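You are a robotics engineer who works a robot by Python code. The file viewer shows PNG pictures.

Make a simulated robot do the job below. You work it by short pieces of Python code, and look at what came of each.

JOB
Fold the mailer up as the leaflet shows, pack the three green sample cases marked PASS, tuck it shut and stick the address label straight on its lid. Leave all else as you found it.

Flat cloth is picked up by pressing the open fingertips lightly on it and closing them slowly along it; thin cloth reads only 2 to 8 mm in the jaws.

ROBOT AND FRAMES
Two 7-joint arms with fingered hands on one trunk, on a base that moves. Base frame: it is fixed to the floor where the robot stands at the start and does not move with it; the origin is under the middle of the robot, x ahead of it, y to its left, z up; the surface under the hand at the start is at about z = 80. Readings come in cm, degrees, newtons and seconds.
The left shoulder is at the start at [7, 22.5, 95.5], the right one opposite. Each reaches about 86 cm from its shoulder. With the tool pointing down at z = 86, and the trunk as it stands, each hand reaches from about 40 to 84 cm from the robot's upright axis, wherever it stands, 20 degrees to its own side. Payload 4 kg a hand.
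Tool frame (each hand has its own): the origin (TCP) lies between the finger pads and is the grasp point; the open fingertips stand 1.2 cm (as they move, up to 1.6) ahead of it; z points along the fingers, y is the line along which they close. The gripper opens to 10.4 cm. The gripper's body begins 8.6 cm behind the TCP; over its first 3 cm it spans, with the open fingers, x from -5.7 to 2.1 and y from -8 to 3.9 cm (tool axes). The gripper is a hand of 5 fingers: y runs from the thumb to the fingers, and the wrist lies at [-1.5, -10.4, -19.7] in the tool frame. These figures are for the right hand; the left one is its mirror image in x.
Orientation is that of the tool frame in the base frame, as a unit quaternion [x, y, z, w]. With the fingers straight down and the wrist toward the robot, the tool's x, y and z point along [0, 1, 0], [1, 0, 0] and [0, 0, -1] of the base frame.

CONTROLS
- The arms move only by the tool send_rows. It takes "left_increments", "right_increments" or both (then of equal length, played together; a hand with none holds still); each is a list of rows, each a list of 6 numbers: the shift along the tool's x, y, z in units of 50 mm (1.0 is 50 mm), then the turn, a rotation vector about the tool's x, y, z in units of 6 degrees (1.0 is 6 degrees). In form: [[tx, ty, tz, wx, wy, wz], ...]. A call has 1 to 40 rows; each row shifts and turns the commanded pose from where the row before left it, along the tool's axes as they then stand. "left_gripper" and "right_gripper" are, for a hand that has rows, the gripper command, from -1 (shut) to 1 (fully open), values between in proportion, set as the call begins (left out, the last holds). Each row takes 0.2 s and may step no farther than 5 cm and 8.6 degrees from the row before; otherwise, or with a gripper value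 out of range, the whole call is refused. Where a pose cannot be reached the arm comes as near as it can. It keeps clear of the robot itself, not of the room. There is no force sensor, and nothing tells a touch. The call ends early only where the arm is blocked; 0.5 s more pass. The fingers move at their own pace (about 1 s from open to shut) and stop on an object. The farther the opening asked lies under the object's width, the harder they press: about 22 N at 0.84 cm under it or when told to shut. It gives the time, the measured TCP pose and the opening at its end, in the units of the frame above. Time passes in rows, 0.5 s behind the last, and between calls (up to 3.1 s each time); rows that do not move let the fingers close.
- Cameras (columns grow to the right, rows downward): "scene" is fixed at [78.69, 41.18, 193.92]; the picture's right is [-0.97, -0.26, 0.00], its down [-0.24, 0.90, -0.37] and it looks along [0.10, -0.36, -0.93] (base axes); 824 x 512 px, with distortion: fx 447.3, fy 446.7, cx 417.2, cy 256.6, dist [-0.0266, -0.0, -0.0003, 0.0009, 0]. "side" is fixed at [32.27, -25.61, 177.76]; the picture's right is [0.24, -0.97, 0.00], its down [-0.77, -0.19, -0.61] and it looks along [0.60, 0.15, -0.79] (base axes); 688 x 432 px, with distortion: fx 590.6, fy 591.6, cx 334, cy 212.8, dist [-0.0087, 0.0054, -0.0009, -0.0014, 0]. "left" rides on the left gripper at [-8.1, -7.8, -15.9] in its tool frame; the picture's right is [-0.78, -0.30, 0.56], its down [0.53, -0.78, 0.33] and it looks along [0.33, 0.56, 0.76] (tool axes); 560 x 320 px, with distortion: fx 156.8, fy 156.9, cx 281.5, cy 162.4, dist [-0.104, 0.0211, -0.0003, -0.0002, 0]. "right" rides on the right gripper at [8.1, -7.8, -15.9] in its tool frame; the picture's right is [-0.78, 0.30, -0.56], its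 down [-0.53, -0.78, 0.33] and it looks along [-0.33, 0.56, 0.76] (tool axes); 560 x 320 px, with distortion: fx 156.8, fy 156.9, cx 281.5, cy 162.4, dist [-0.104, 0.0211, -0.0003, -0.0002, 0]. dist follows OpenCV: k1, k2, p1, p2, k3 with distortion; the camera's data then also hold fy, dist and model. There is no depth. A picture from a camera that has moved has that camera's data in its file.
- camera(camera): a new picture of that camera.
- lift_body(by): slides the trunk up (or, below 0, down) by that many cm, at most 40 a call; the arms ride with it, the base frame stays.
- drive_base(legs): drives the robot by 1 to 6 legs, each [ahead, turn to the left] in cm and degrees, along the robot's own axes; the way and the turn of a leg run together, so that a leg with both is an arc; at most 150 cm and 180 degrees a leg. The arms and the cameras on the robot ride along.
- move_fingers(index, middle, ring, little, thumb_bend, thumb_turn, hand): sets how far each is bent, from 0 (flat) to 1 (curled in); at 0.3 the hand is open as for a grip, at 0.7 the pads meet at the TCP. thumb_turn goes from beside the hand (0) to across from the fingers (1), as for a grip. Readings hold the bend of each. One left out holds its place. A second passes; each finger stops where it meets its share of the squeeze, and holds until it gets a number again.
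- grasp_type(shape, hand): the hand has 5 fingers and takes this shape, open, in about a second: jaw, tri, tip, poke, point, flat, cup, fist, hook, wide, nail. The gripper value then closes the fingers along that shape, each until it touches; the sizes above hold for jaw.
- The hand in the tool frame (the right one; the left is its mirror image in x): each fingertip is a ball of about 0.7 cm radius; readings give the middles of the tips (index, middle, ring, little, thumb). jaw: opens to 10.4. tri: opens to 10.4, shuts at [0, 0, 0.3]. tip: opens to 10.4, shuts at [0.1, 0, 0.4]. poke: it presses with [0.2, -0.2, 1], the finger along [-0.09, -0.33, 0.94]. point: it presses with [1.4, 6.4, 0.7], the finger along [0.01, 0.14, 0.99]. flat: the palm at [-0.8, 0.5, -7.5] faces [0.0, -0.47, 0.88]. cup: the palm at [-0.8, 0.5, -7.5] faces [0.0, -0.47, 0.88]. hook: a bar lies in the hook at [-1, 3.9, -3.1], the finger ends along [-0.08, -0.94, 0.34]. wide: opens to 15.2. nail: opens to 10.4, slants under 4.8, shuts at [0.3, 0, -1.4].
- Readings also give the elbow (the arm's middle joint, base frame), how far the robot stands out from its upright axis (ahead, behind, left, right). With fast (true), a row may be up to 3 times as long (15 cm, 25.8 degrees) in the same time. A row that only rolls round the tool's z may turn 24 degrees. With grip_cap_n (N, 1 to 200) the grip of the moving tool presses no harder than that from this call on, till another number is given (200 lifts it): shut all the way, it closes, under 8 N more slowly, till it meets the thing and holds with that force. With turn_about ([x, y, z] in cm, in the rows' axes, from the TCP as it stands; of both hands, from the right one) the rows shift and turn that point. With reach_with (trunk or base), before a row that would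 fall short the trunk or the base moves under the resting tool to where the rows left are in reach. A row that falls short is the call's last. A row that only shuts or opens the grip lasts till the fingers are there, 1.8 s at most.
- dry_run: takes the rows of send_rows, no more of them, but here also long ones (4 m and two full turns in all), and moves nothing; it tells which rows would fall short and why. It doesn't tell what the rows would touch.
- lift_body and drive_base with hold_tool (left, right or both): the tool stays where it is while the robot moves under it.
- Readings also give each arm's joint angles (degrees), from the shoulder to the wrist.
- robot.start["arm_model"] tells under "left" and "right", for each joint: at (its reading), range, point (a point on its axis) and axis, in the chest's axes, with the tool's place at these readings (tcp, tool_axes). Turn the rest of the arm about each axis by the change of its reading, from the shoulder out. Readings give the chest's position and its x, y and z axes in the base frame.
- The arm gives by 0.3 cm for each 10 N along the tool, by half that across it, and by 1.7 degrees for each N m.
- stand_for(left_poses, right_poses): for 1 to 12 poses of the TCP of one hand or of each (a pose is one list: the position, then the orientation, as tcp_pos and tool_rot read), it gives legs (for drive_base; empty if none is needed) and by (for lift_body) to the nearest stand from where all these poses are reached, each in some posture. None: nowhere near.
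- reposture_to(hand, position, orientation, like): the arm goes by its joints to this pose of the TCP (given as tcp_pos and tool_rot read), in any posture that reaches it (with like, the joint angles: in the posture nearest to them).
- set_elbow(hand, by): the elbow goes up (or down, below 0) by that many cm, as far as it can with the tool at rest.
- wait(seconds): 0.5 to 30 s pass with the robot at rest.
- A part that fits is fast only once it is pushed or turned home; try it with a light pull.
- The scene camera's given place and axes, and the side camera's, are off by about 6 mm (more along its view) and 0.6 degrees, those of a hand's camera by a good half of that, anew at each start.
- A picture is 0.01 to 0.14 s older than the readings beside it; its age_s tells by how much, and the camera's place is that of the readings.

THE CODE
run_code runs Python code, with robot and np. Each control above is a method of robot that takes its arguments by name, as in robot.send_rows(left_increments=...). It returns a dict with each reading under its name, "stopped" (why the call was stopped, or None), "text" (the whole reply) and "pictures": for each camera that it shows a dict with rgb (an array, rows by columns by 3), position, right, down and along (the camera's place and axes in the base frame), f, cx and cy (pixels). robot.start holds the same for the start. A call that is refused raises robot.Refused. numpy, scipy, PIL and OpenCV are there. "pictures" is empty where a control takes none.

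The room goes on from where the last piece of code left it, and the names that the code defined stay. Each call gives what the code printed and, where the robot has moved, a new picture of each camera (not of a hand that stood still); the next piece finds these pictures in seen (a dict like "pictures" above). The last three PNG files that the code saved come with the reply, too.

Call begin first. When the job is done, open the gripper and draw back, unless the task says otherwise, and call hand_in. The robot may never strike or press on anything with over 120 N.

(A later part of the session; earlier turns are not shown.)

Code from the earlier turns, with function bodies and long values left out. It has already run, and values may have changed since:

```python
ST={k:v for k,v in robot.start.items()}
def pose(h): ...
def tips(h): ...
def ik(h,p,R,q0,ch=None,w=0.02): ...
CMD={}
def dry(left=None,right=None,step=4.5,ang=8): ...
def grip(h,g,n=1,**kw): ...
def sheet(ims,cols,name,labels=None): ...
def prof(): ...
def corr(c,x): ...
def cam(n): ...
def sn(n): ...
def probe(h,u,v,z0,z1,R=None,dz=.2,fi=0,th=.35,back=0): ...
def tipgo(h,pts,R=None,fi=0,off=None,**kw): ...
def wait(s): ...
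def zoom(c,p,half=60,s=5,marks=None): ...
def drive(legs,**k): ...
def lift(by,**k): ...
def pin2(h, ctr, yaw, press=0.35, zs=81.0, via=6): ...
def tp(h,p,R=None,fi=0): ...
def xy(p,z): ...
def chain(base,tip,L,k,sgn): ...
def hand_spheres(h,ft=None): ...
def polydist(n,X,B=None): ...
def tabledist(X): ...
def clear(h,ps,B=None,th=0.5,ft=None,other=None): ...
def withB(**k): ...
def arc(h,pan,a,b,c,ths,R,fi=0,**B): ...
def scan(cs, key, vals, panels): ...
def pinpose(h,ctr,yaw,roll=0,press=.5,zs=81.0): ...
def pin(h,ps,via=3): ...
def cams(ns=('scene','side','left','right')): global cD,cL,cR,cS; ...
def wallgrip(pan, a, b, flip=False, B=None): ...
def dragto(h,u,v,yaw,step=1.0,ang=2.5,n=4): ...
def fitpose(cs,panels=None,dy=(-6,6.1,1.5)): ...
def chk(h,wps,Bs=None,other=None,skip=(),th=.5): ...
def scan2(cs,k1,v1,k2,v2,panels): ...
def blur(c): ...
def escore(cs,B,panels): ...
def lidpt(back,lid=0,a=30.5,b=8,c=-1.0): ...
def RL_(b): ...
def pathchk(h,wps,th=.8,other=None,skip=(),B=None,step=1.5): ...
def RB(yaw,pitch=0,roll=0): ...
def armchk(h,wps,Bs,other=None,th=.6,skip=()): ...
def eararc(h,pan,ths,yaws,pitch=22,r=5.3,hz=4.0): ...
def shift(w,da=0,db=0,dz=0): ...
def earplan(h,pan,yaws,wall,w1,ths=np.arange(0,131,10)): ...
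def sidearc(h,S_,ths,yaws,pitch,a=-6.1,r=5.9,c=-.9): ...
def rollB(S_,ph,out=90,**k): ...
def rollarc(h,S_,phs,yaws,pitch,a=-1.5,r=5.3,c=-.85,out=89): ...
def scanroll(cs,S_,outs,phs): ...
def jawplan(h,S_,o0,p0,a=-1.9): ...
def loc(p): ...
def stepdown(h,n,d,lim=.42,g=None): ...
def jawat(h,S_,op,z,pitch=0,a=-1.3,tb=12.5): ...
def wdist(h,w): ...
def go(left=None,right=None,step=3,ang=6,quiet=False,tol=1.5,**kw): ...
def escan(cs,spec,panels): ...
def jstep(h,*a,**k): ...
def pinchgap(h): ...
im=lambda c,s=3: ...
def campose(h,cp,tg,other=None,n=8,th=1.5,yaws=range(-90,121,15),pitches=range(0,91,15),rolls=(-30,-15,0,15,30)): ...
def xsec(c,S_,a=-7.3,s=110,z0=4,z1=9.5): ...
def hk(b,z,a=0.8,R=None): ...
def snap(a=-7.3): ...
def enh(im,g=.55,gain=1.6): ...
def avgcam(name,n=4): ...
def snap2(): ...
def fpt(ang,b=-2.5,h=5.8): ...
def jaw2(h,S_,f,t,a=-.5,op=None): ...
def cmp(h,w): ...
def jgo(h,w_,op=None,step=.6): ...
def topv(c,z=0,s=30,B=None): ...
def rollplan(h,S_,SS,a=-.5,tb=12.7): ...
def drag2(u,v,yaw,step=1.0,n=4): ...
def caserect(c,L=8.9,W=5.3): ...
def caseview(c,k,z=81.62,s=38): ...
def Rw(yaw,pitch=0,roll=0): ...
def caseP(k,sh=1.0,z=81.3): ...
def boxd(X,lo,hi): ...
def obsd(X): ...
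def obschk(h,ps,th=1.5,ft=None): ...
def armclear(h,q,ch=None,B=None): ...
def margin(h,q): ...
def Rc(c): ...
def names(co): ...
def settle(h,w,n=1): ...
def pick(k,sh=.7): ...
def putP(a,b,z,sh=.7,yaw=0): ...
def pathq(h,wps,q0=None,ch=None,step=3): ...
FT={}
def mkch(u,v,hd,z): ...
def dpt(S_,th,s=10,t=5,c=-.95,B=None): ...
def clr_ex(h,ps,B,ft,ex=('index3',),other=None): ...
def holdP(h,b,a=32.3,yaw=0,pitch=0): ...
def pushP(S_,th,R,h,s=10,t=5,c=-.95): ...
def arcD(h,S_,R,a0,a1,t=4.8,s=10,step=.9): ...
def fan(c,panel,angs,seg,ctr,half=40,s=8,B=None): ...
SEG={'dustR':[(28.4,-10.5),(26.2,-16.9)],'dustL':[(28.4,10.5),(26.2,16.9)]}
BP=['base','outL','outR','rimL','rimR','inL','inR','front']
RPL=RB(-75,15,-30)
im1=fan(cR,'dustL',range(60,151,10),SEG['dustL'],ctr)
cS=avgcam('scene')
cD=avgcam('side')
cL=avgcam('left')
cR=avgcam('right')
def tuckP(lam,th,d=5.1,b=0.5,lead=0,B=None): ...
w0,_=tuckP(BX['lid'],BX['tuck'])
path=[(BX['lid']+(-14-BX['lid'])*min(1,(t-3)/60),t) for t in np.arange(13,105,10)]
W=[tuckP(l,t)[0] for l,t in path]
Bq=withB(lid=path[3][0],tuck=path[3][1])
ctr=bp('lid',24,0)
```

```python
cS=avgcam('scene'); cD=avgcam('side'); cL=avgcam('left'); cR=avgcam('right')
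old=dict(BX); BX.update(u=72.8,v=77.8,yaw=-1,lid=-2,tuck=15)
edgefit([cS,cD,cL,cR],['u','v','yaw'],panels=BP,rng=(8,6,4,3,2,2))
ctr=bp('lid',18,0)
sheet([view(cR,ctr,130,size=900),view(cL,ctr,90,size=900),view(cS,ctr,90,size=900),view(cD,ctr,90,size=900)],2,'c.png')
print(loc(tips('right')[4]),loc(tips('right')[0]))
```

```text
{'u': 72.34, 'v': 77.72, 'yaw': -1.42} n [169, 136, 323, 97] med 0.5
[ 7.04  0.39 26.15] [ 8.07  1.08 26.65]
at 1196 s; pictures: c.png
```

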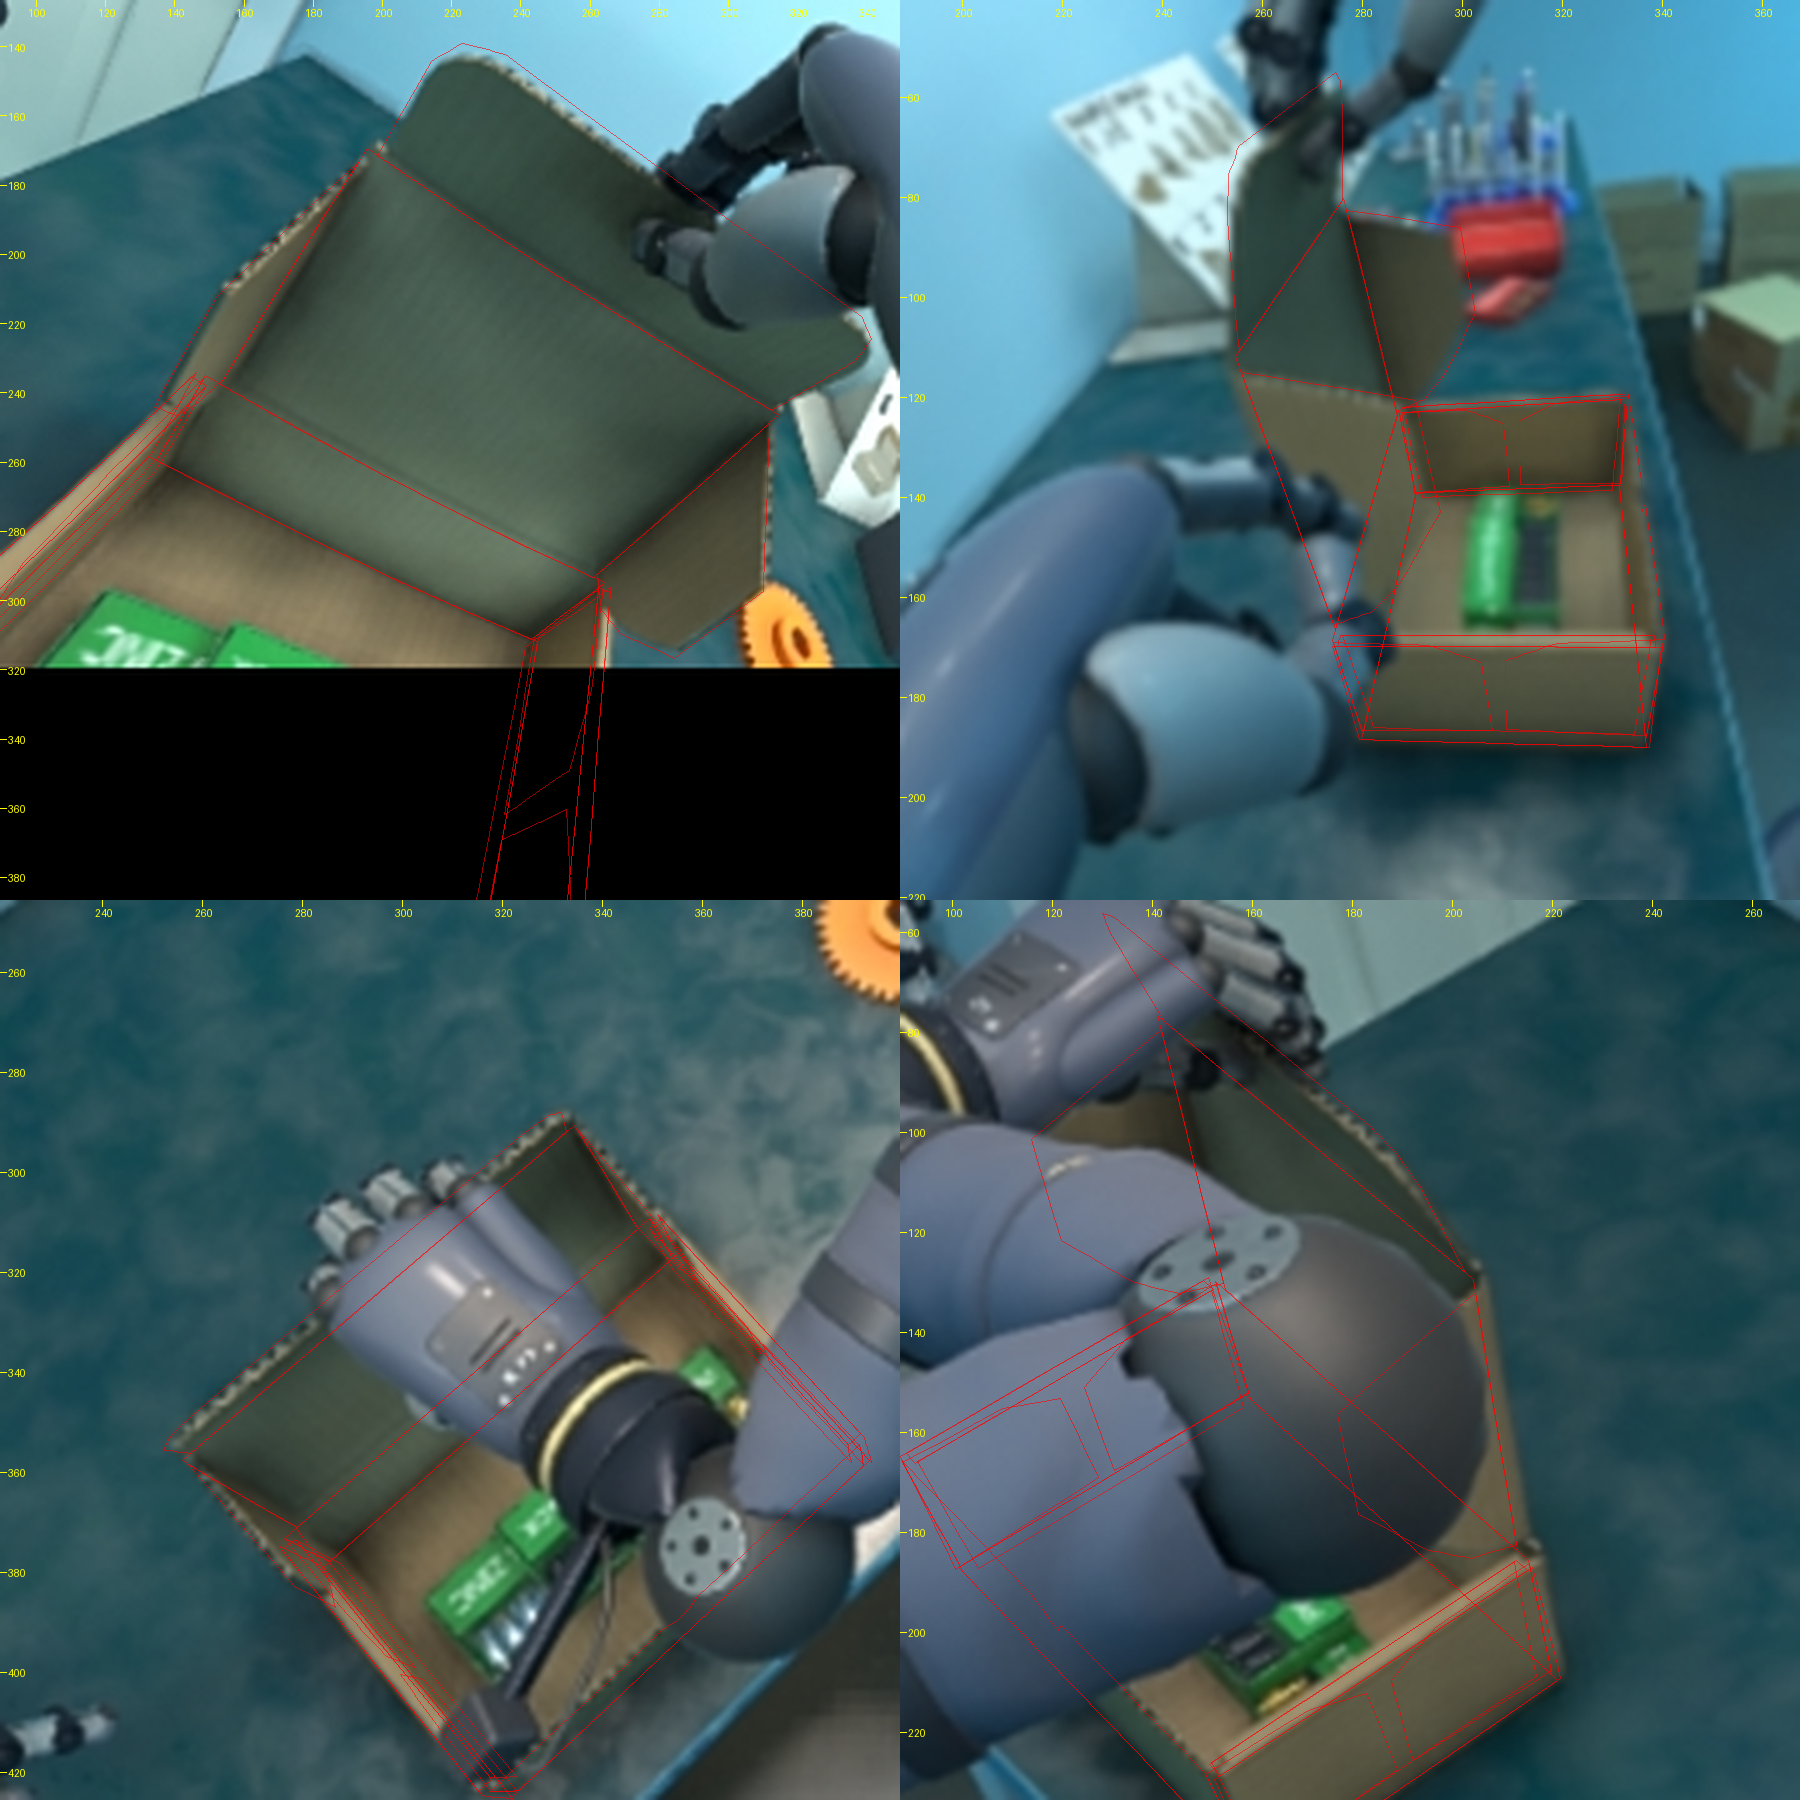

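```python
BX.update(lid=-3.5,tuck=20)
for l,t in [(-11,45),(-12,52),(-13,60)]:
    go(right=[tuckP(l,t,d=5.0,b=.7,lead=0)[0]],step=.3,ang=3,quiet=True)
    e=pose('right')[0]-CMD['right'][0]; print(t,e,ST['right_fingertips'][0],ST['right_fingertips'][4])
    if e[2]>.9: break
CS=cams(); Bq=withB(lid=l,tuck=t); ctr=bp('lid',22,0)
sheet([view(cR,ctr,130,size=640,B=Bq),view(cL,ctr,90,size=640,B=Bq),view(cS,ctr,90,size=640,B=Bq)],3,'c.png')
```

```text
45 [-0.28 -0.04  0.72] [0.3, 0.54, 0.41] [-0.11, -0.68, 0.23]
52 [-0.34  0.03  0.56] [0.31, 0.49, 0.32] [-0.11, -0.68, 0.23]
60 [-0.18 -0.07  0.56] [0.49, 0.57, 0.39] [-0.11, -0.68, 0.23]
at 1199 s; pictures: scene, right, side, c.png
```

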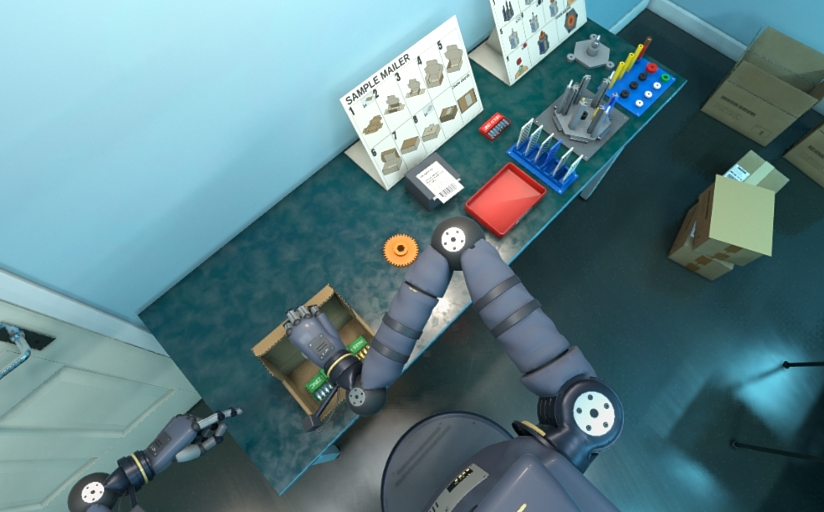

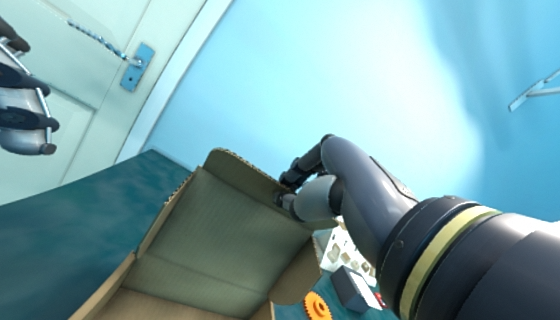

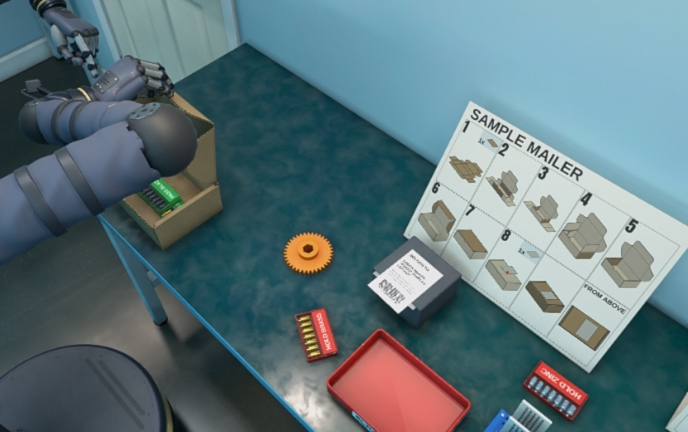

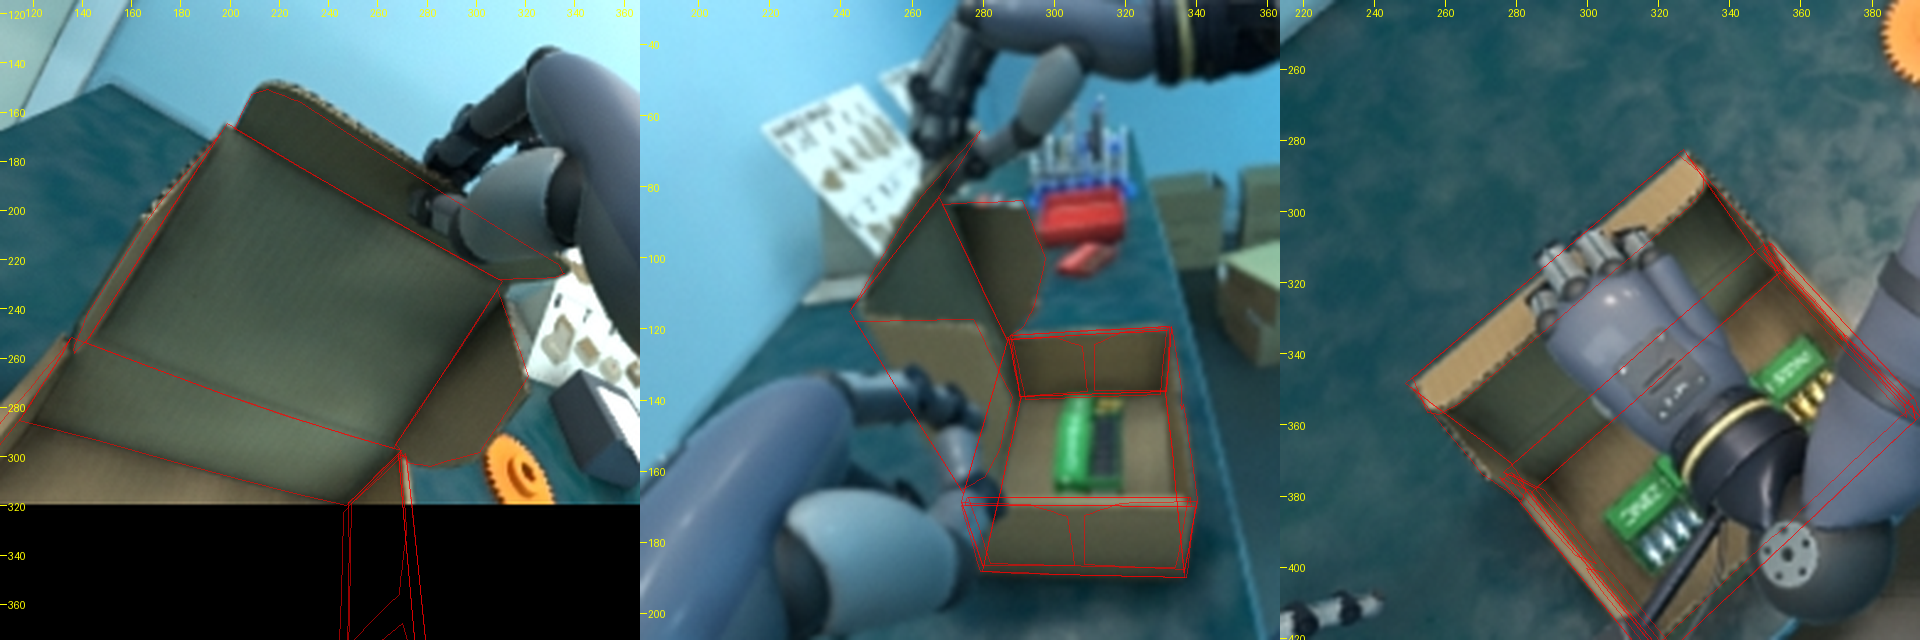

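```python
go(right=[tuckP(-14,t,d=5.0,b=.7)[0] for t in (70,80,90,102)],step=.5,ang=4)
print(ST['right_fingertips'],ST['right_joint angles'])
cS=cam('scene'); cD=cam('side'); cL=cam('left'); cR=cam('right')
BX.update(lid=-13,tuck=98)
ctr=bp('lid',24,0)
sheet([view(cR,ctr,130,size=900),view(cL,ctr,70,size=900),view(cS,ctr,90,size=900),view(cD,ctr,90,size=900)],2,'c.png')
```

```text
right at [ 78.36  78.18 102.12] err [-0.36 -0.08  0.24] rot [-0.56  0.14 -0.03] open 0.0
[[0.58, 0.53, 0.35], [-1.12, 0.46, 0.3], [-2.83, 0.53, 0.0], [-4.27, 0.3, -1.18], [-0.01, -0.81, 0.27]] [69.0, 11.8, -120.9, 101.0, -55.8, -115.2, 107.3]
at 1202 s; pictures: scene, right, side, c.png
```

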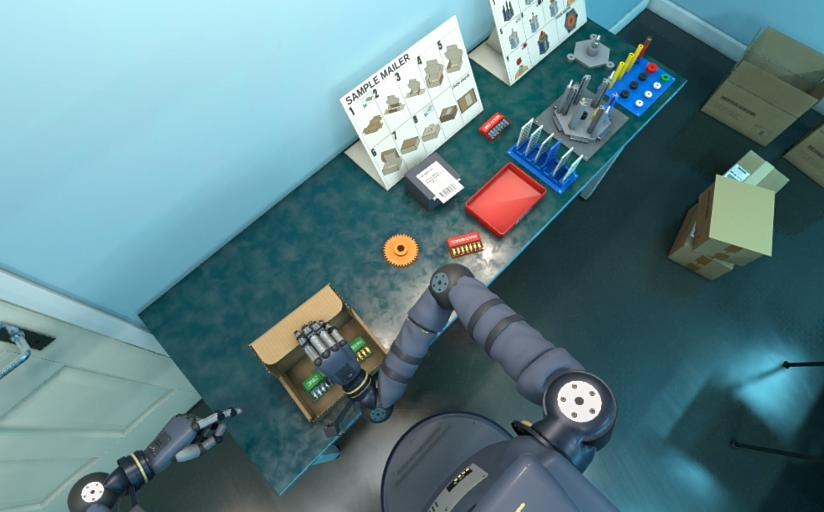

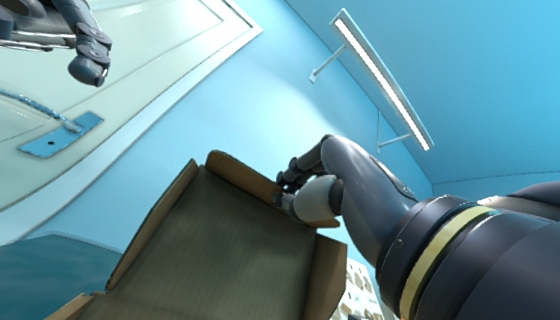

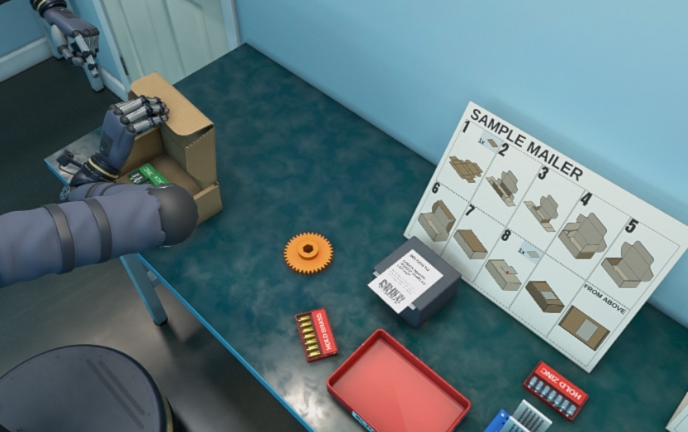

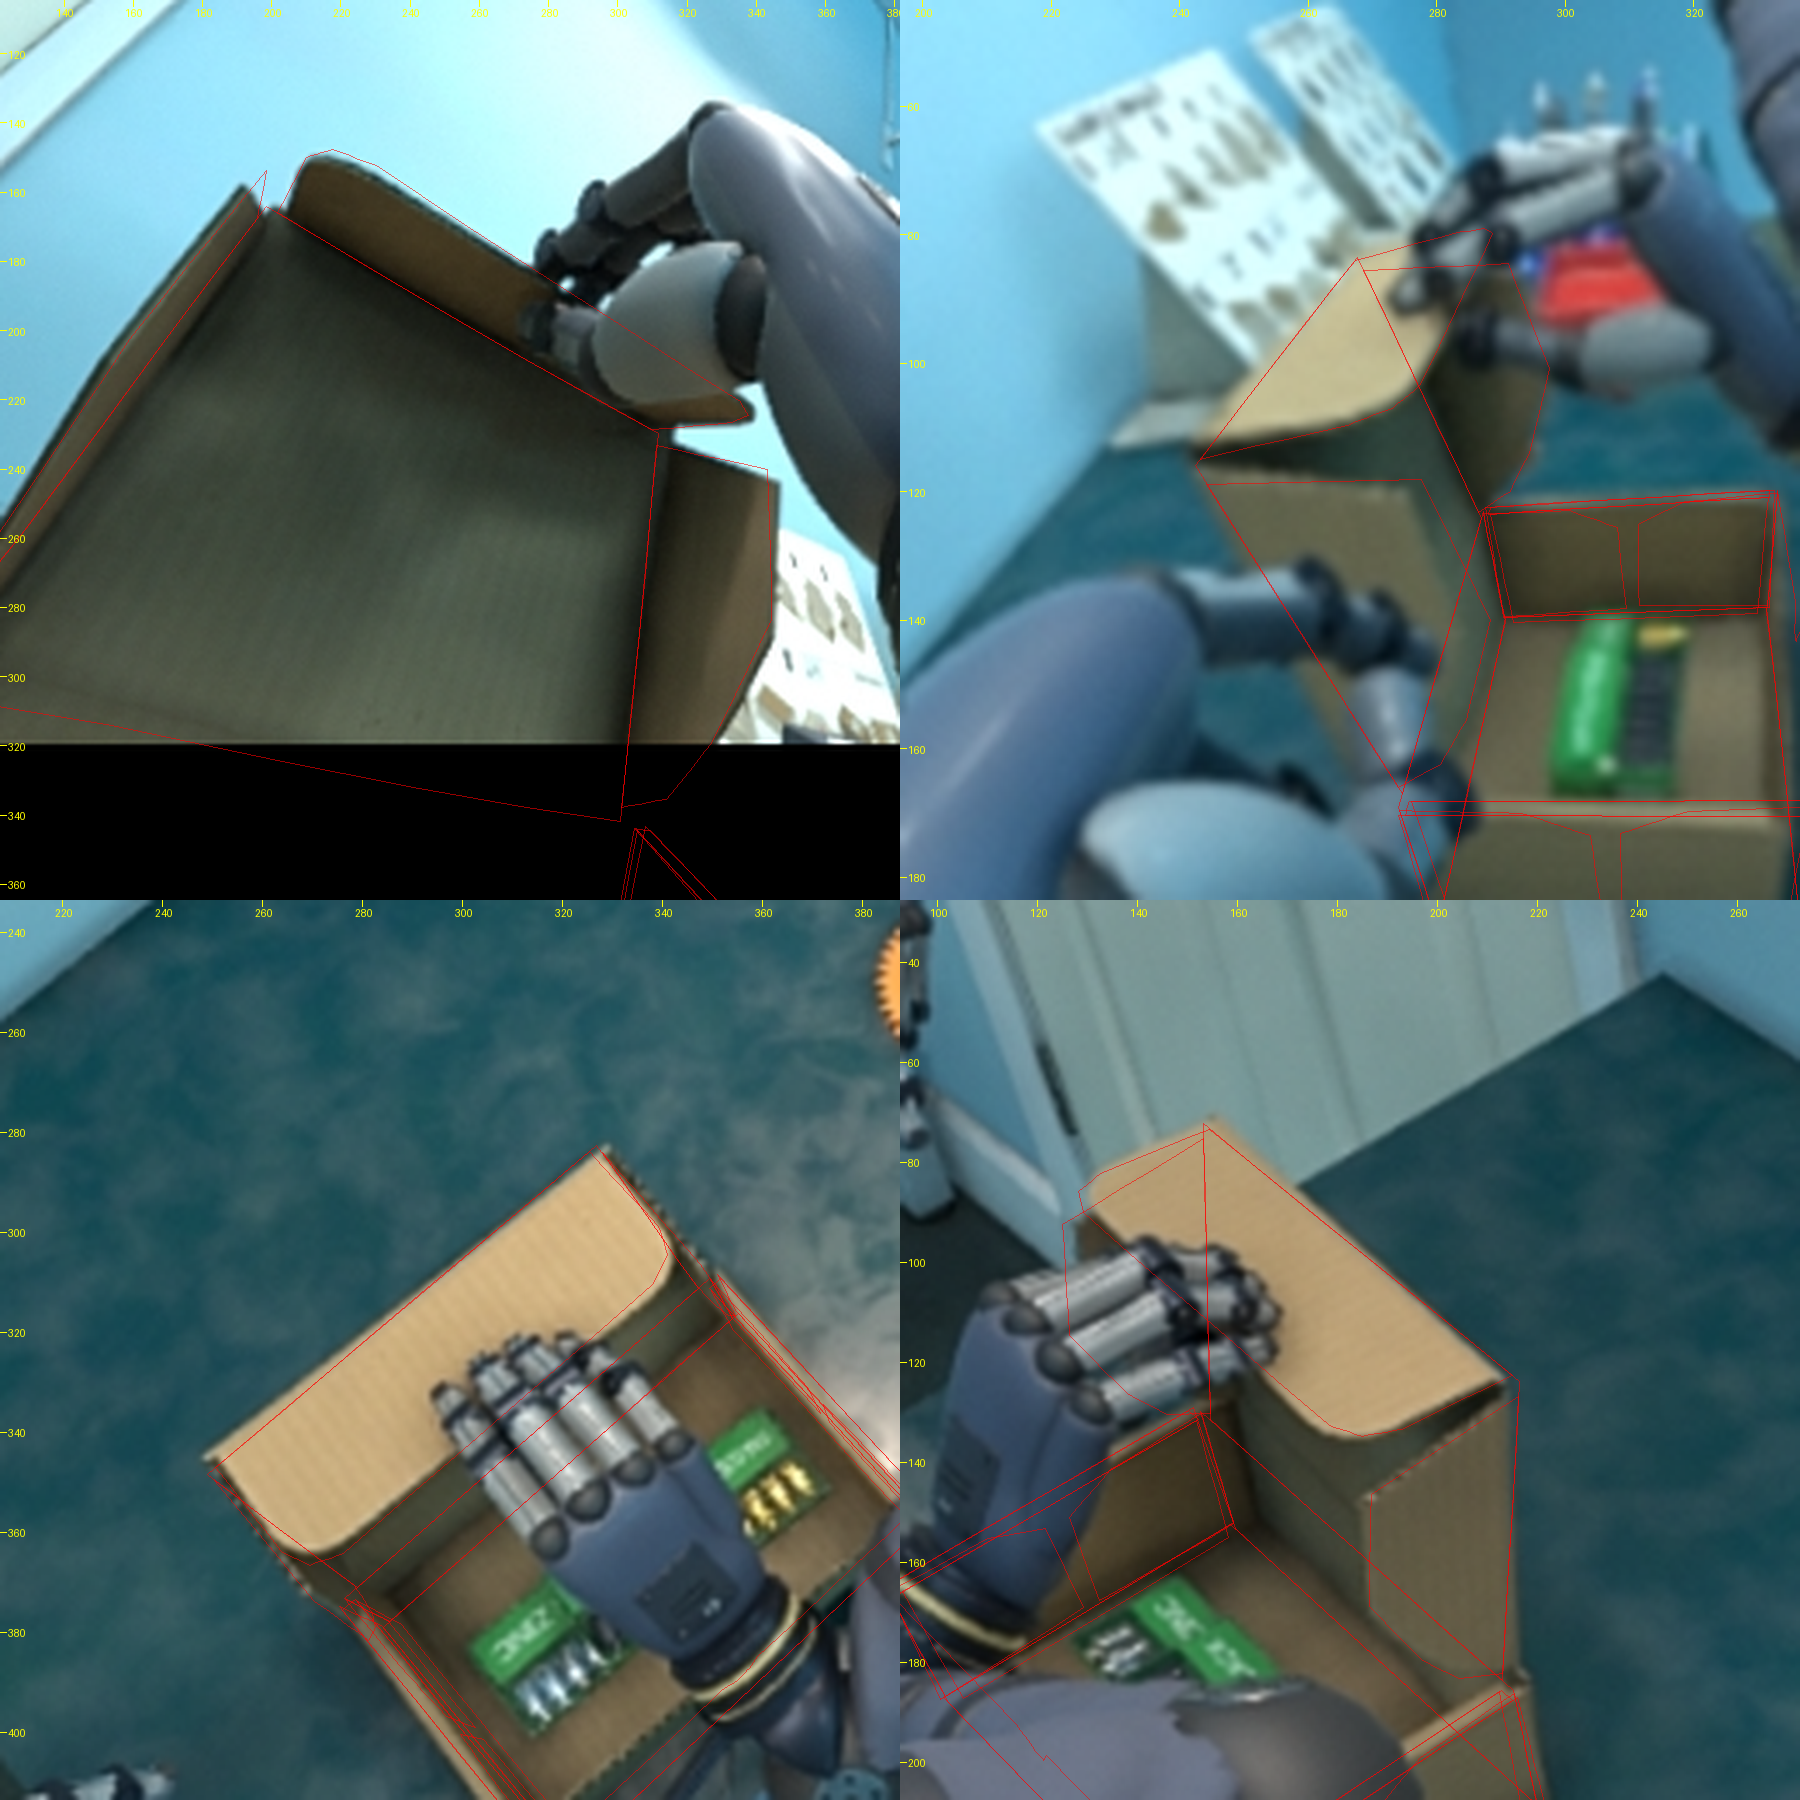

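```python
go(right=[tuckP(-14,108,d=5.0,b=.7,lead=-5)[0]],step=.5,ang=4)
go(right=[tuckP(l,t,d=5.0,b=.7)[0] for l,t in ((-13,92),(-11.5,80),(-10,68))],step=.7,ang=5)
grip('right',2/5.2-1,2); grip('right',5/5.2-1,3)
p,R=CMD['right']; go(right=[(p-R[:,2]*7,R)],step=1.5)
BX.update(lid=-8,tuck=60)
cS=avgcam('scene'); cD=avgcam('side'); cL=avgcam('left'); cR=avgcam('right')
edgefit([cS,cD,cL,cR],['u','v','yaw'],panels=BP,rng=(4,3,2,2),it=4)
edgefit([cS,cD,cL,cR],['lid','tuck'],panels=['lid','tuck'],rng=(8,6,4,3,2,2))
ctr=bp('lid',24,0)
sheet([view(cR,ctr,130,size=900),view(cL,ctr,70,size=900),view(cS,ctr,90,size=900),view(cD,ctr,90,size=900)],2,'c.png')
```

```text
right at [ 78.38  78.16 101.52] err [-0.31 -0.1   0.17] rot [-0.31  0.25 -0.04] open 0.0
right at [ 78.52  78.17 104.71] err [-0.16 -0.09  0.02] rot [-0.07  0.44  0.41] open 0.0
right at [ 72.69  78.24 108.75] err [-0.19 -0.17  0.14] rot [0.15 0.2  0.31] open 4.77
{'u': 73.09, 'v': 78.02, 'yaw': -3.78} n [273, 226, 333, 117] med 0.68
{'lid': -7.79, 'tuck': 67.23} n [109, 102, 47, 26] med 0.49
at 1209 s; pictures: scene, right, side, c.png
```

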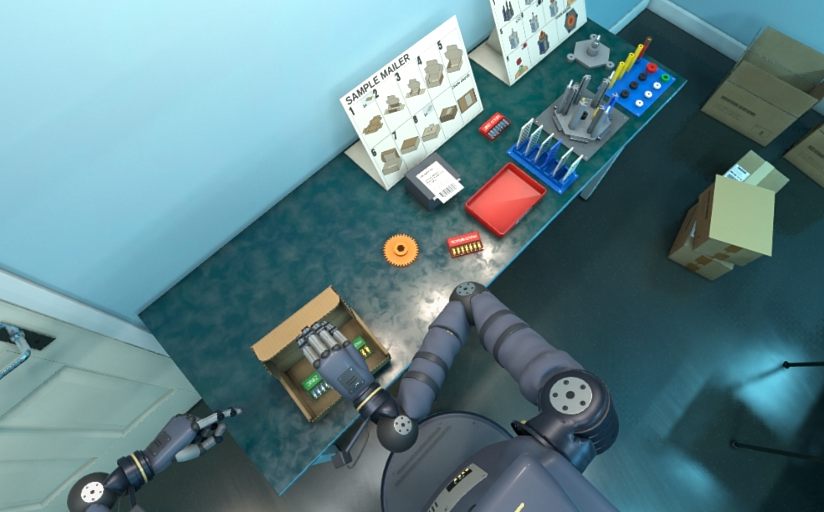

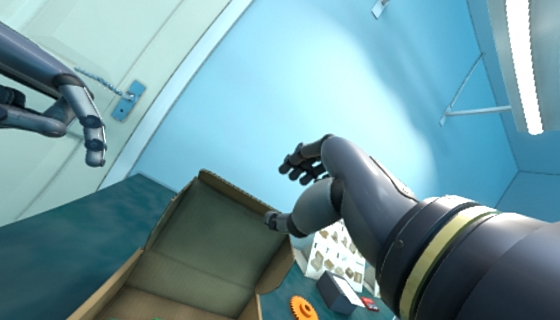

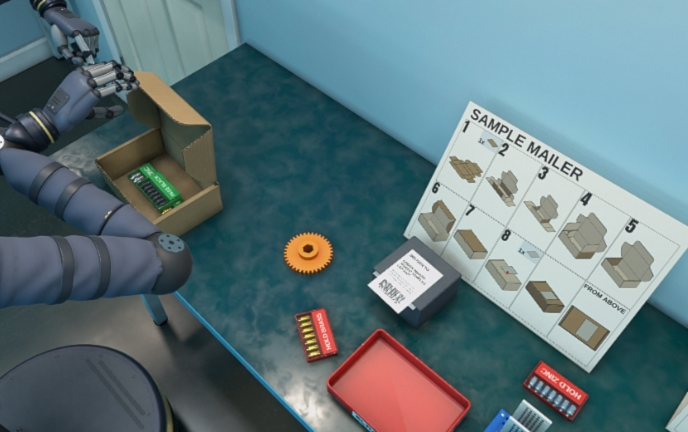

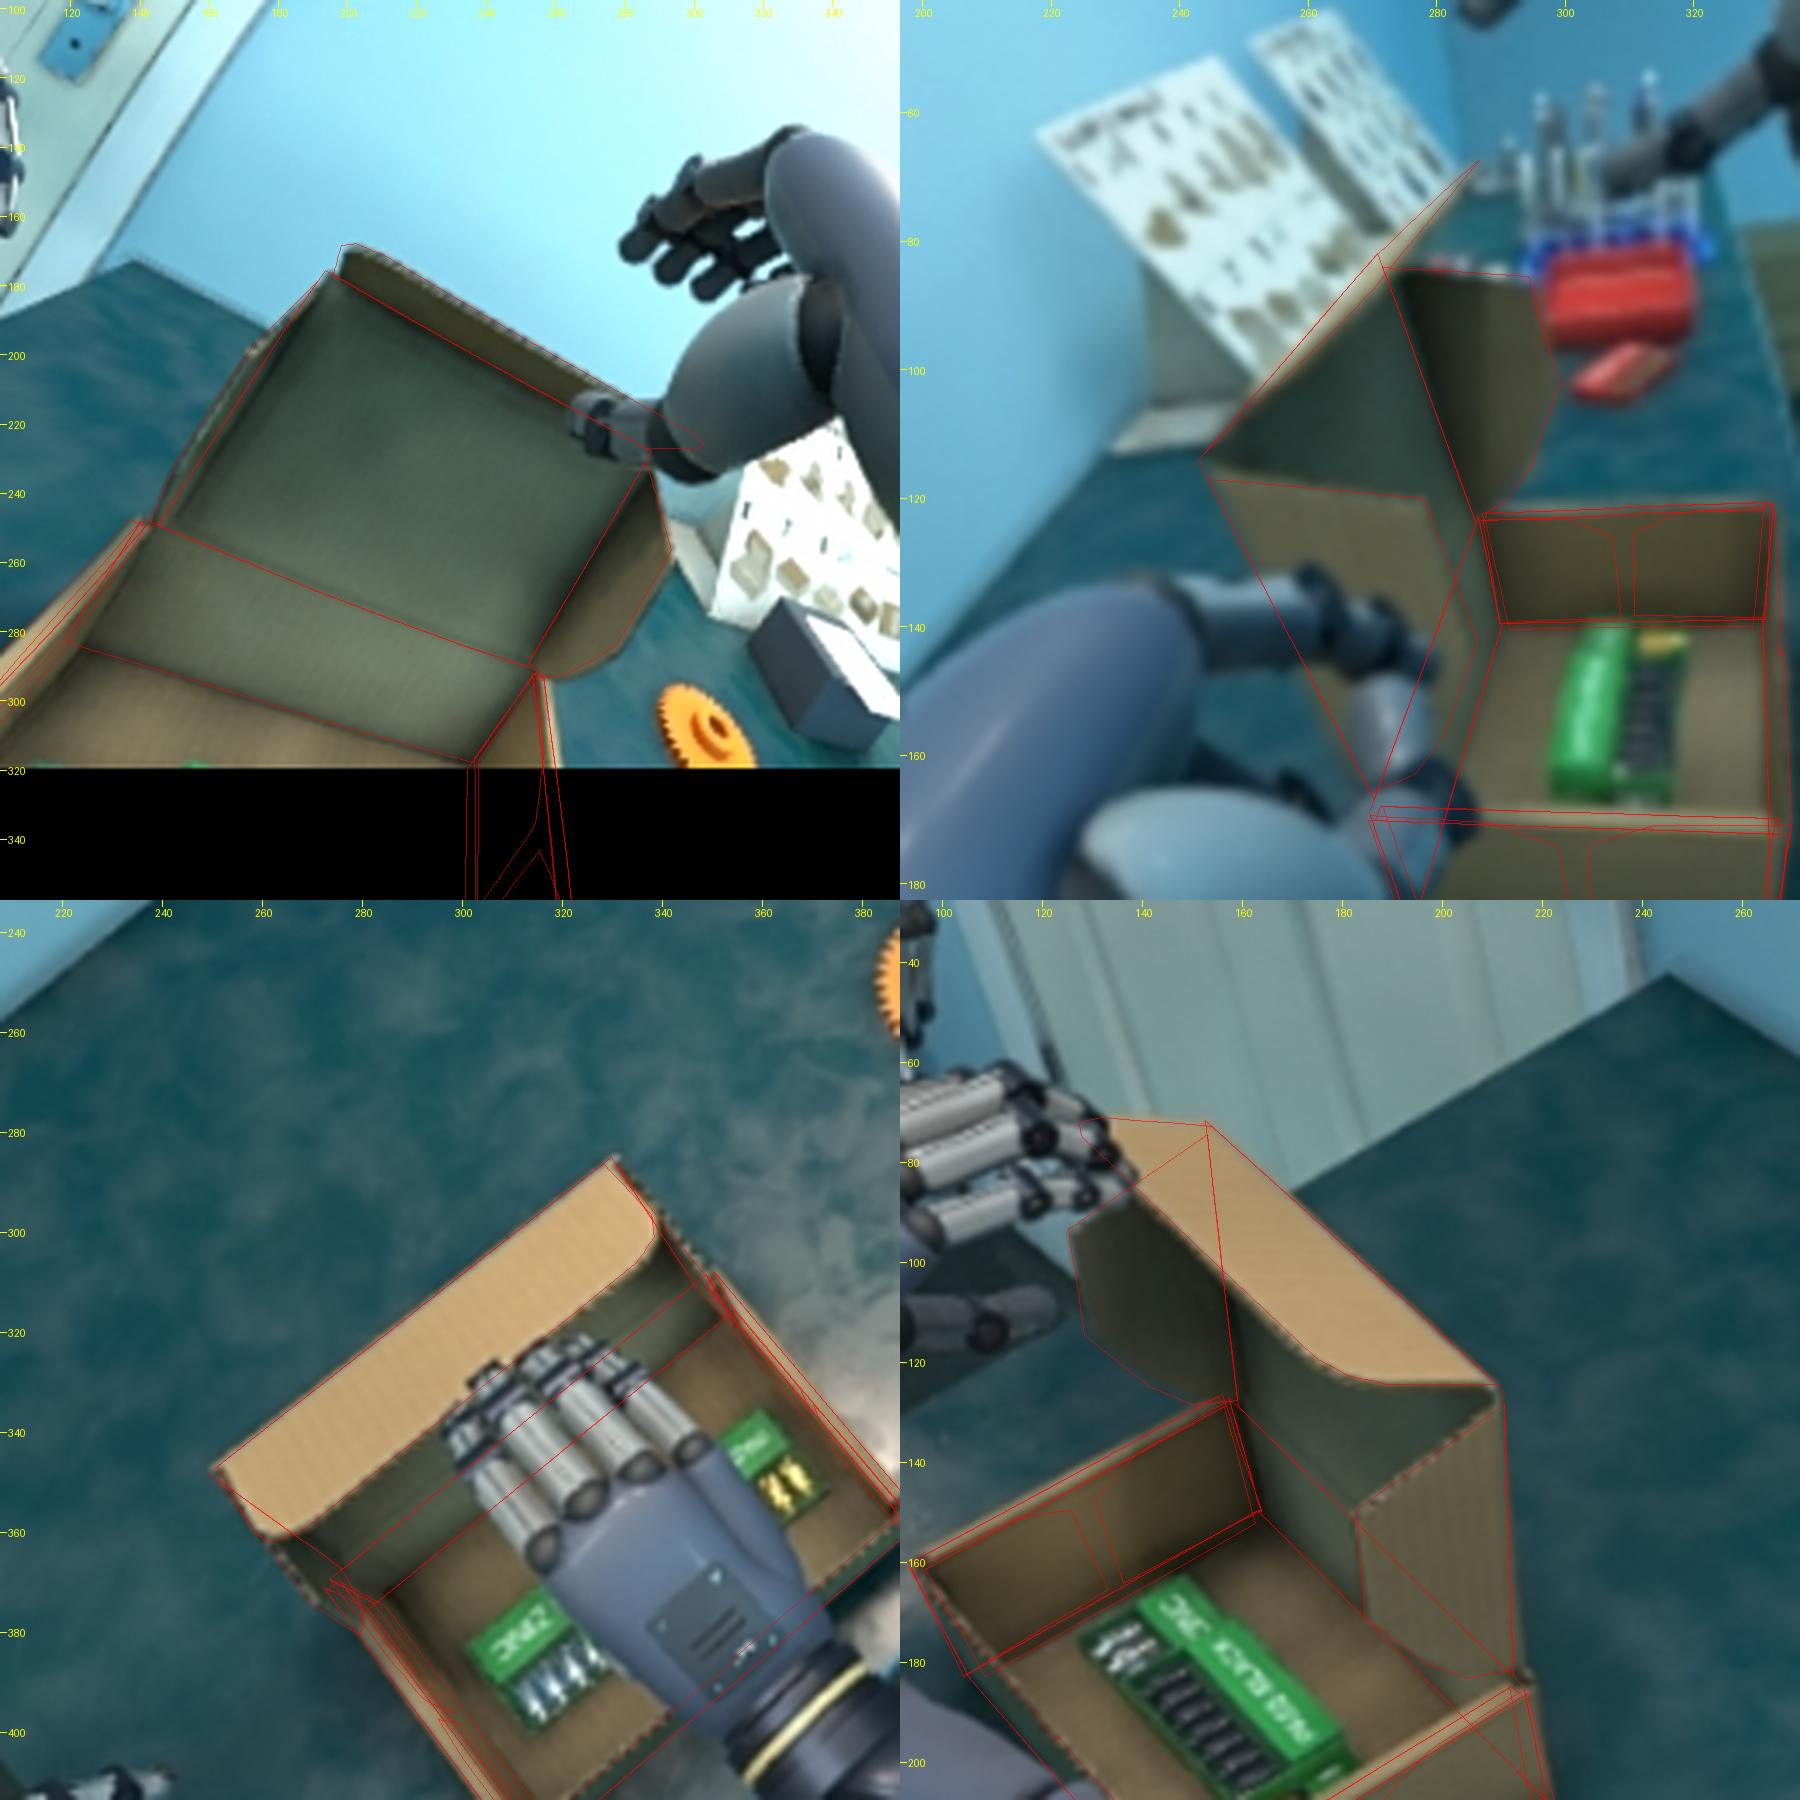

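```python
PTL=np.array(ST['left_fingertips'])
stop=lambda b=0,z=5.3,g=.15: bp('back',7.4+z,b,-.25-.7-g)
res=[]
for yaw in range(-120,-29,15):
  for pit in range(0,61,15):
    for rol in (-45,-30,-15,0,15):
        R=RB(yaw,pit,rol); w=(stop()-R@PTL[0],R)
        c=clr_ex('left',w,BX,PTL)
        if c[0]>.3:
            q,e=ik('left',w[0],w[1],np.array(ST['left_joint angles']))
            if e<.05: res.append((round(c[0],2),c[1],yaw,pit,rol,margin('left',q),armclear('left',q)[:2]))
res.sort(reverse=True)
for r_ in res[:16]: print(r_)
JF=np.array([[.6,2.75,.42],[-1.12,2.75,.38],[-2.75,2.8,0],[-4.27,2.9,-1.25],[0,-2.78,.32]])
def closeP(lam,th,d=3.9,mg=.5,b=.5,pmin=0,ft=JF,pit=None):
    Bq=withB(lid=lam,tuck=th); T_=bp('tuck',29.05+d,b,-.95,Bq)
    if pit is None:
        for pit in np.arange(70,pmin-.1,-.5):
            R=RB(0,pit); F=T_+R@(ft[1]-ft[4])
            Rl,tl=ptf('lid',Bq)
            if -((F-tl)@Rl)[2]<.95+mg and polydist('lid',F[None],Bq)[0]<.85+mg: pit+=.5; break
    R=RB(0,pit); return (T_-R@ft[4],R),Bq,pit
CP=[(-8,67),(0,72),(10,77),(20,81),(30,86),(40,93),(48,100),(55,105),(62,105),(68,103),(71,101)]
q=np.array(ST['right_joint angles'])
for l,t in CP:
    w,Bq,pit=closeP(l,t); q,e=ik('right',w[0],w[1],q)
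    print(l,t,pit,w[0].round(1),round(e,2),margin('right',q),clear('right',w,Bq,th=.7,ft=JF))
```

```text
(np.float64(0.59), 'back', -105, 15, 0, (4, 28), ('lid', 5.5))
(np.float64(0.5), 'back', -90, 15, -15, (4, 27), ('dustL', 6.4))
(np.float64(0.35), 'lid', -90, 0, -15, (6, 32), ('lid', 3.6))
-8 67 0.0 [ 83.3  77.8 105. ] 0.0 (6, 35) {('thumb3', 'tuck'): 0.1}
0 72 0.0 [ 80.7  78.  104.5] 0.0 (6, 34) {('thumb3', 'tuck'): 0.1}
10 77 0.0 [ 77.7  78.2 103.4] 0.0 (6, 33) {('thumb3', 'tuck'): 0.1}
20 81 0.0 [ 75.1  78.4 101.9] 0.0 (6, 32) {('thumb3', 'tuck'): 0.1}
30 86 11.5 [ 72.7  78.5 100.4] 0.0 (4, 23) {('middle3', 'lid'): 0.7, ('index3', 'lid'): 0.6, ('thumb3', 'tuck'): 0.1}
40 93 26.0 [70.7 78.7 98.5] 0.0 (6, 9) {('middle3', 'lid'): 0.7, ('index3', 'lid'): 0.6, ('thumb3', 'tuck'): 0.1}
48 100 37.5 [69.4 78.8 96.8] 0.01 (6, 0) {('middle3', 'lid'): 0.7, ('index3', 'lid'): 0.6, ('thumb3', 'tuck'): 0.1}
55 105 45.0 [68.6 78.8 95.1] 0.01 (6, 0) {('middle3', 'lid'): 0.7, ('index3', 'lid'): 0.6, ('thumb3', 'tuck'): 0.1}
62 105 52.0 [67.8 78.9 93.6] 2.23 (2, 0) {('middle3', 'lid'): 0.7, ('index3', 'lid'): 0.6, ('thumb3', 'tuck'): 0.1}
68 103 58.0 [67.1 78.9 92.3] 4.46 (2, 0) {('middle3', 'lid'): 0.7, ('index3', 'lid'): 0.6, ('thumb3', 'tuck'): 0.1}
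71 101 60.5 [66.8 78.9 91.6] 5.45 (6, 0) {('thumb3', 'front'): 0.6, ('middle3', 'lid'): 0.7, ('index3', 'lid'): 0.6, ('thumb3', 'tuck'): 0.1}
at 1209 s; pictures: none, as the robot has not moved
```

```python
grip('right',6/5.2-1,4); wait(.5); JF=np.array(ST['right_fingertips']); print(JF.tolist())
for ori in [(-105,15,0),(-90,15,-15),(-100,25,0),(-100,20,-8),(-95,25,-10),(-100,30,-5)]:
    R=RB(*ori); w=(stop()-R@PTL[0],R); q,e=ik('left',w[0],w[1],np.array(ST['left_joint angles']))
    print(ori,round(e,2),margin('left',q),armclear('left',q)[:2],clear('left',w,th=2.5))
RS=RB(-100,20,-8); wS=(stop()-RS@PTL[0],RS)
q=np.array(ST['right_joint angles'])
for l,t in CP:
    w,Bq,pit=closeP(l,t,ft=JF); q,e=ik('right',w[0],w[1],q)
    print(l,t,pit,w[0].round(1),round(e,2),margin('right',q),clear('right',w,Bq,th=.7,ft=JF),{k:v for k,v in clear('right',w,Bq,th=4,ft=JF,other=wS).items() if k[1]=='hand'})
```

```text
[[0.68, 3.68, 0.39], [-1.12, 3.67, 0.42], [-2.81, 3.66, 0.02], [-4.27, 3.97, -1.24], [-0.04, -3.71, 0.28]]
(-105, 15, 0) 0.0 (4, 28) ('lid', 5.5) {('thumb3', 'back'): 0.8, ('thumb1', 'back'): 2.4, ('index2', 'back'): 0.6, ('thumb2', 'back'): 1.5, ('index3', 'back'): 0.3, ('index1', 'back'): 1.6, ('thumb3', 'lid'): 0.8, ('thumb1', 'lid'): 1.9, ('index2', 'lid'): 0.6, ('thumb2', 'lid'): 1.6, ('palm', 'lid'): 0.8, ('index3', 'lid'): 0.6, ('index1', 'lid'): 0.7, ('palm', 'dustL'): 1.9, ('thumb1', 'dustL'): 2.0}
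(-90, 15, -15) 0.0 (4, 27) ('lid', 6.4) {('thumb3', 'back'): 0.5, ('thumb1', 'back'): 1.4, ('index2', 'back'): 0.8, ('thumb2', 'back'): 0.7, ('index3', 'back'): 0.3, ('index1', 'back'): 1.8, ('thumb3', 'lid'): 0.5, ('thumb1', 'lid'): 1.0, ('index2', 'lid'): 0.8, ('thumb2', 'lid'): 0.8, ('palm', 'lid'): 1.5, ('index3', 'lid'): 0.8, ('index1', 'lid'): 1.1, ('thumb1', 'beL'): 2.1, ('thumb2', 'beL'): 2.4, ('palm', 'dustL'): 1.9, ('thumb1', 'dustL'): 1.3, ('thumb2', 'dustL'): 1.6, ('thumb1', 'outL'): 2.4, ('thumb1', 'rimL'): 2.2, ('thumb2', 'rimL'): 2.4, ('thumb1', 'inL'): 2.2, ('thumb2', 'inL'): 2.5}
(-100, 25, 0) 0.0 (4, 26) ('lid', 7.8) {('thumb3', 'back'): 0.5, ('thumb1', 'back'): 1.5, ('index2', 'back'): 0.5, ('thumb2', 'back'): 1.1, ('index3', 'back'): 0.3, ('index1', 'back'): 1.2, ('thumb3', 'lid'): 0.7, ('thumb1', 'lid'): 1.5, ('index2', 'lid'): 0.6, ('thumb2', 'lid'): 1.6, ('palm', 'lid'): 0.7, ('index3', 'lid'): 0.7, ('index1', 'lid'): 0.7, ('thumb1', 'beL'): 1.9, ('thumb2', 'beL'): 2.3, ('palm', 'dustL'): 1.3, ('thumb1', 'dustL'): 1.6, ('thumb2', 'dustL'): 2.0, ('thumb1', 'outL'): 2.1, ('thumb1', 'rimL'): 2.1, ('thumb2', 'rimL'): 2.4, ('thumb1', 'inL'): 2.2}
(-100, 20, -8) 0.4 (4, 6) ('dustL', 5.3) {('thumb3', 'back'): 0.9, ('thumb1', 'back'): 2.2, ('index2', 'back'): 0.8, ('thumb2', 'back'): 1.5, ('index3', 'back'): 0.3, ('index1', 'back'): 1.8, ('thumb3', 'lid'): 0.9, ('thumb1', 'lid'): 2.1, ('index2', 'lid'): 0.8, ('thumb2', 'lid'): 1.6, ('palm', 'lid'): 1.7, ('index3', 'lid'): 0.8, ('index1', 'lid'): 1.1, ('thumb1', 'dustL'): 2.3}
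(-95, 25, -10) 0.29 (4, 6) ('dustL', 6.3) {('thumb3', 'back'): 0.6, ('thumb1', 'back'): 1.6, ('index2', 'back'): 0.7, ('thumb2', 'back'): 1.0, ('index3', 'back'): 0.3, ('index1', 'back'): 1.5, ('thumb3', 'lid'): 0.8, ('thumb1', 'lid'): 1.6, ('index2', 'lid'): 0.8, ('thumb2', 'lid'): 1.6, ('palm', 'lid'): 1.5, ('index3', 'lid'): 0.8, ('index1', 'lid'): 1.1, ('thumb1', 'beL'): 2.0, ('thumb2', 'beL'): 2.4, ('palm', 'dustL'): 2.1, ('thumb1', 'dustL'): 1.8, ('thumb2', 'dustL'): 2.1, ('thumb1', 'outL'): 2.3, ('thumb1', 'rimL'): 2.2, ('thumb1', 'inL'): 2.3}
(-100, 30, -5) 1.03 (4, 6) ('dustL', 6.5) {('thumb3', 'back'): 0.8, ('thumb1', 'back'): 2.0, ('index2', 'back'): 0.7, ('thumb2', 'back'): 1.3, ('index3', 'back'): 0.3, ('index1', 'back'): 1.4, ('thumb3', 'lid'): 1.1, ('thumb1', 'lid'): 2.2, ('index2', 'lid'): 0.9, ('thumb2', 'lid'): 2.1, ('palm', 'lid'): 1.6, ('index3', 'lid'): 0.9, ('index1', 'lid'): 1.1, ('thumb1', 'beL'): 2.4, ('palm', 'dustL'): 2.2, ('thumb1', 'dustL'): 2.3}
-8 67 0.0 [ 84.2  77.8 104.9] 0.0 (6, 35) {('thumb3', 'tuck'): 0.1} {}
0 72 0.0 [ 81.6  78.  104.4] 0.0 (6, 34) {('thumb3', 'tuck'): 0.1} {}
10 77 0.0 [ 78.7  78.2 103.4] 0.0 (6, 33) {('thumb3', 'tuck'): 0.1} {}
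20 81 0.0 [ 76.   78.4 101.8] 0.0 (6, 32) {('thumb3', 'tuck'): 0.1} {}
30 86 0.0 [73.8 78.5 99.8] 0.0 (4, 30) {('thumb3', 'tuck'): 0.1} {}
40 93 0.0 [72.  78.6 97.3] 0.0 (4, 28) {('thumb3', 'tuck'): 0.1} {}
48 100 5.0 [71.1 78.7 95.4] 0.0 (4, 24) {('middle3', 'lid'): 0.7, ('index3', 'lid'): 0.7, ('thumb3', 'tuck'): 0.1} {}
55 105 12.0 [70.5 78.7 94. ] 0.0 (6, 18) {('middle3', 'lid'): 0.7, ('index3', 'lid'): 0.7, ('thumb3', 'tuck'): 0.1} {}
62 105 19.0 [69.8 78.8 92.7] 0.0 (4, 21) {('middle3', 'lid'): 0.7, ('index3', 'lid'): 0.7, ('thumb3', 'tuck'): 0.1} {}
68 103 25.0 [69.2 78.8 91.5] 0.0 (4, 21) {('middle3', 'lid'): 0.7, ('index3', 'lid'): 0.7, ('thumb3', 'tuck'): 0.1} {}
71 101 28.0 [68.8 78.8 91. ] 0.0 (4, 21) {('thumb3', 'front'): 0.6, ('middle3', 'lid'): 0.7, ('index3', 'lid'): 0.7, ('thumb3', 'tuck'): 0.1} {}
at 1210 s; pictures: scene, right, side
```

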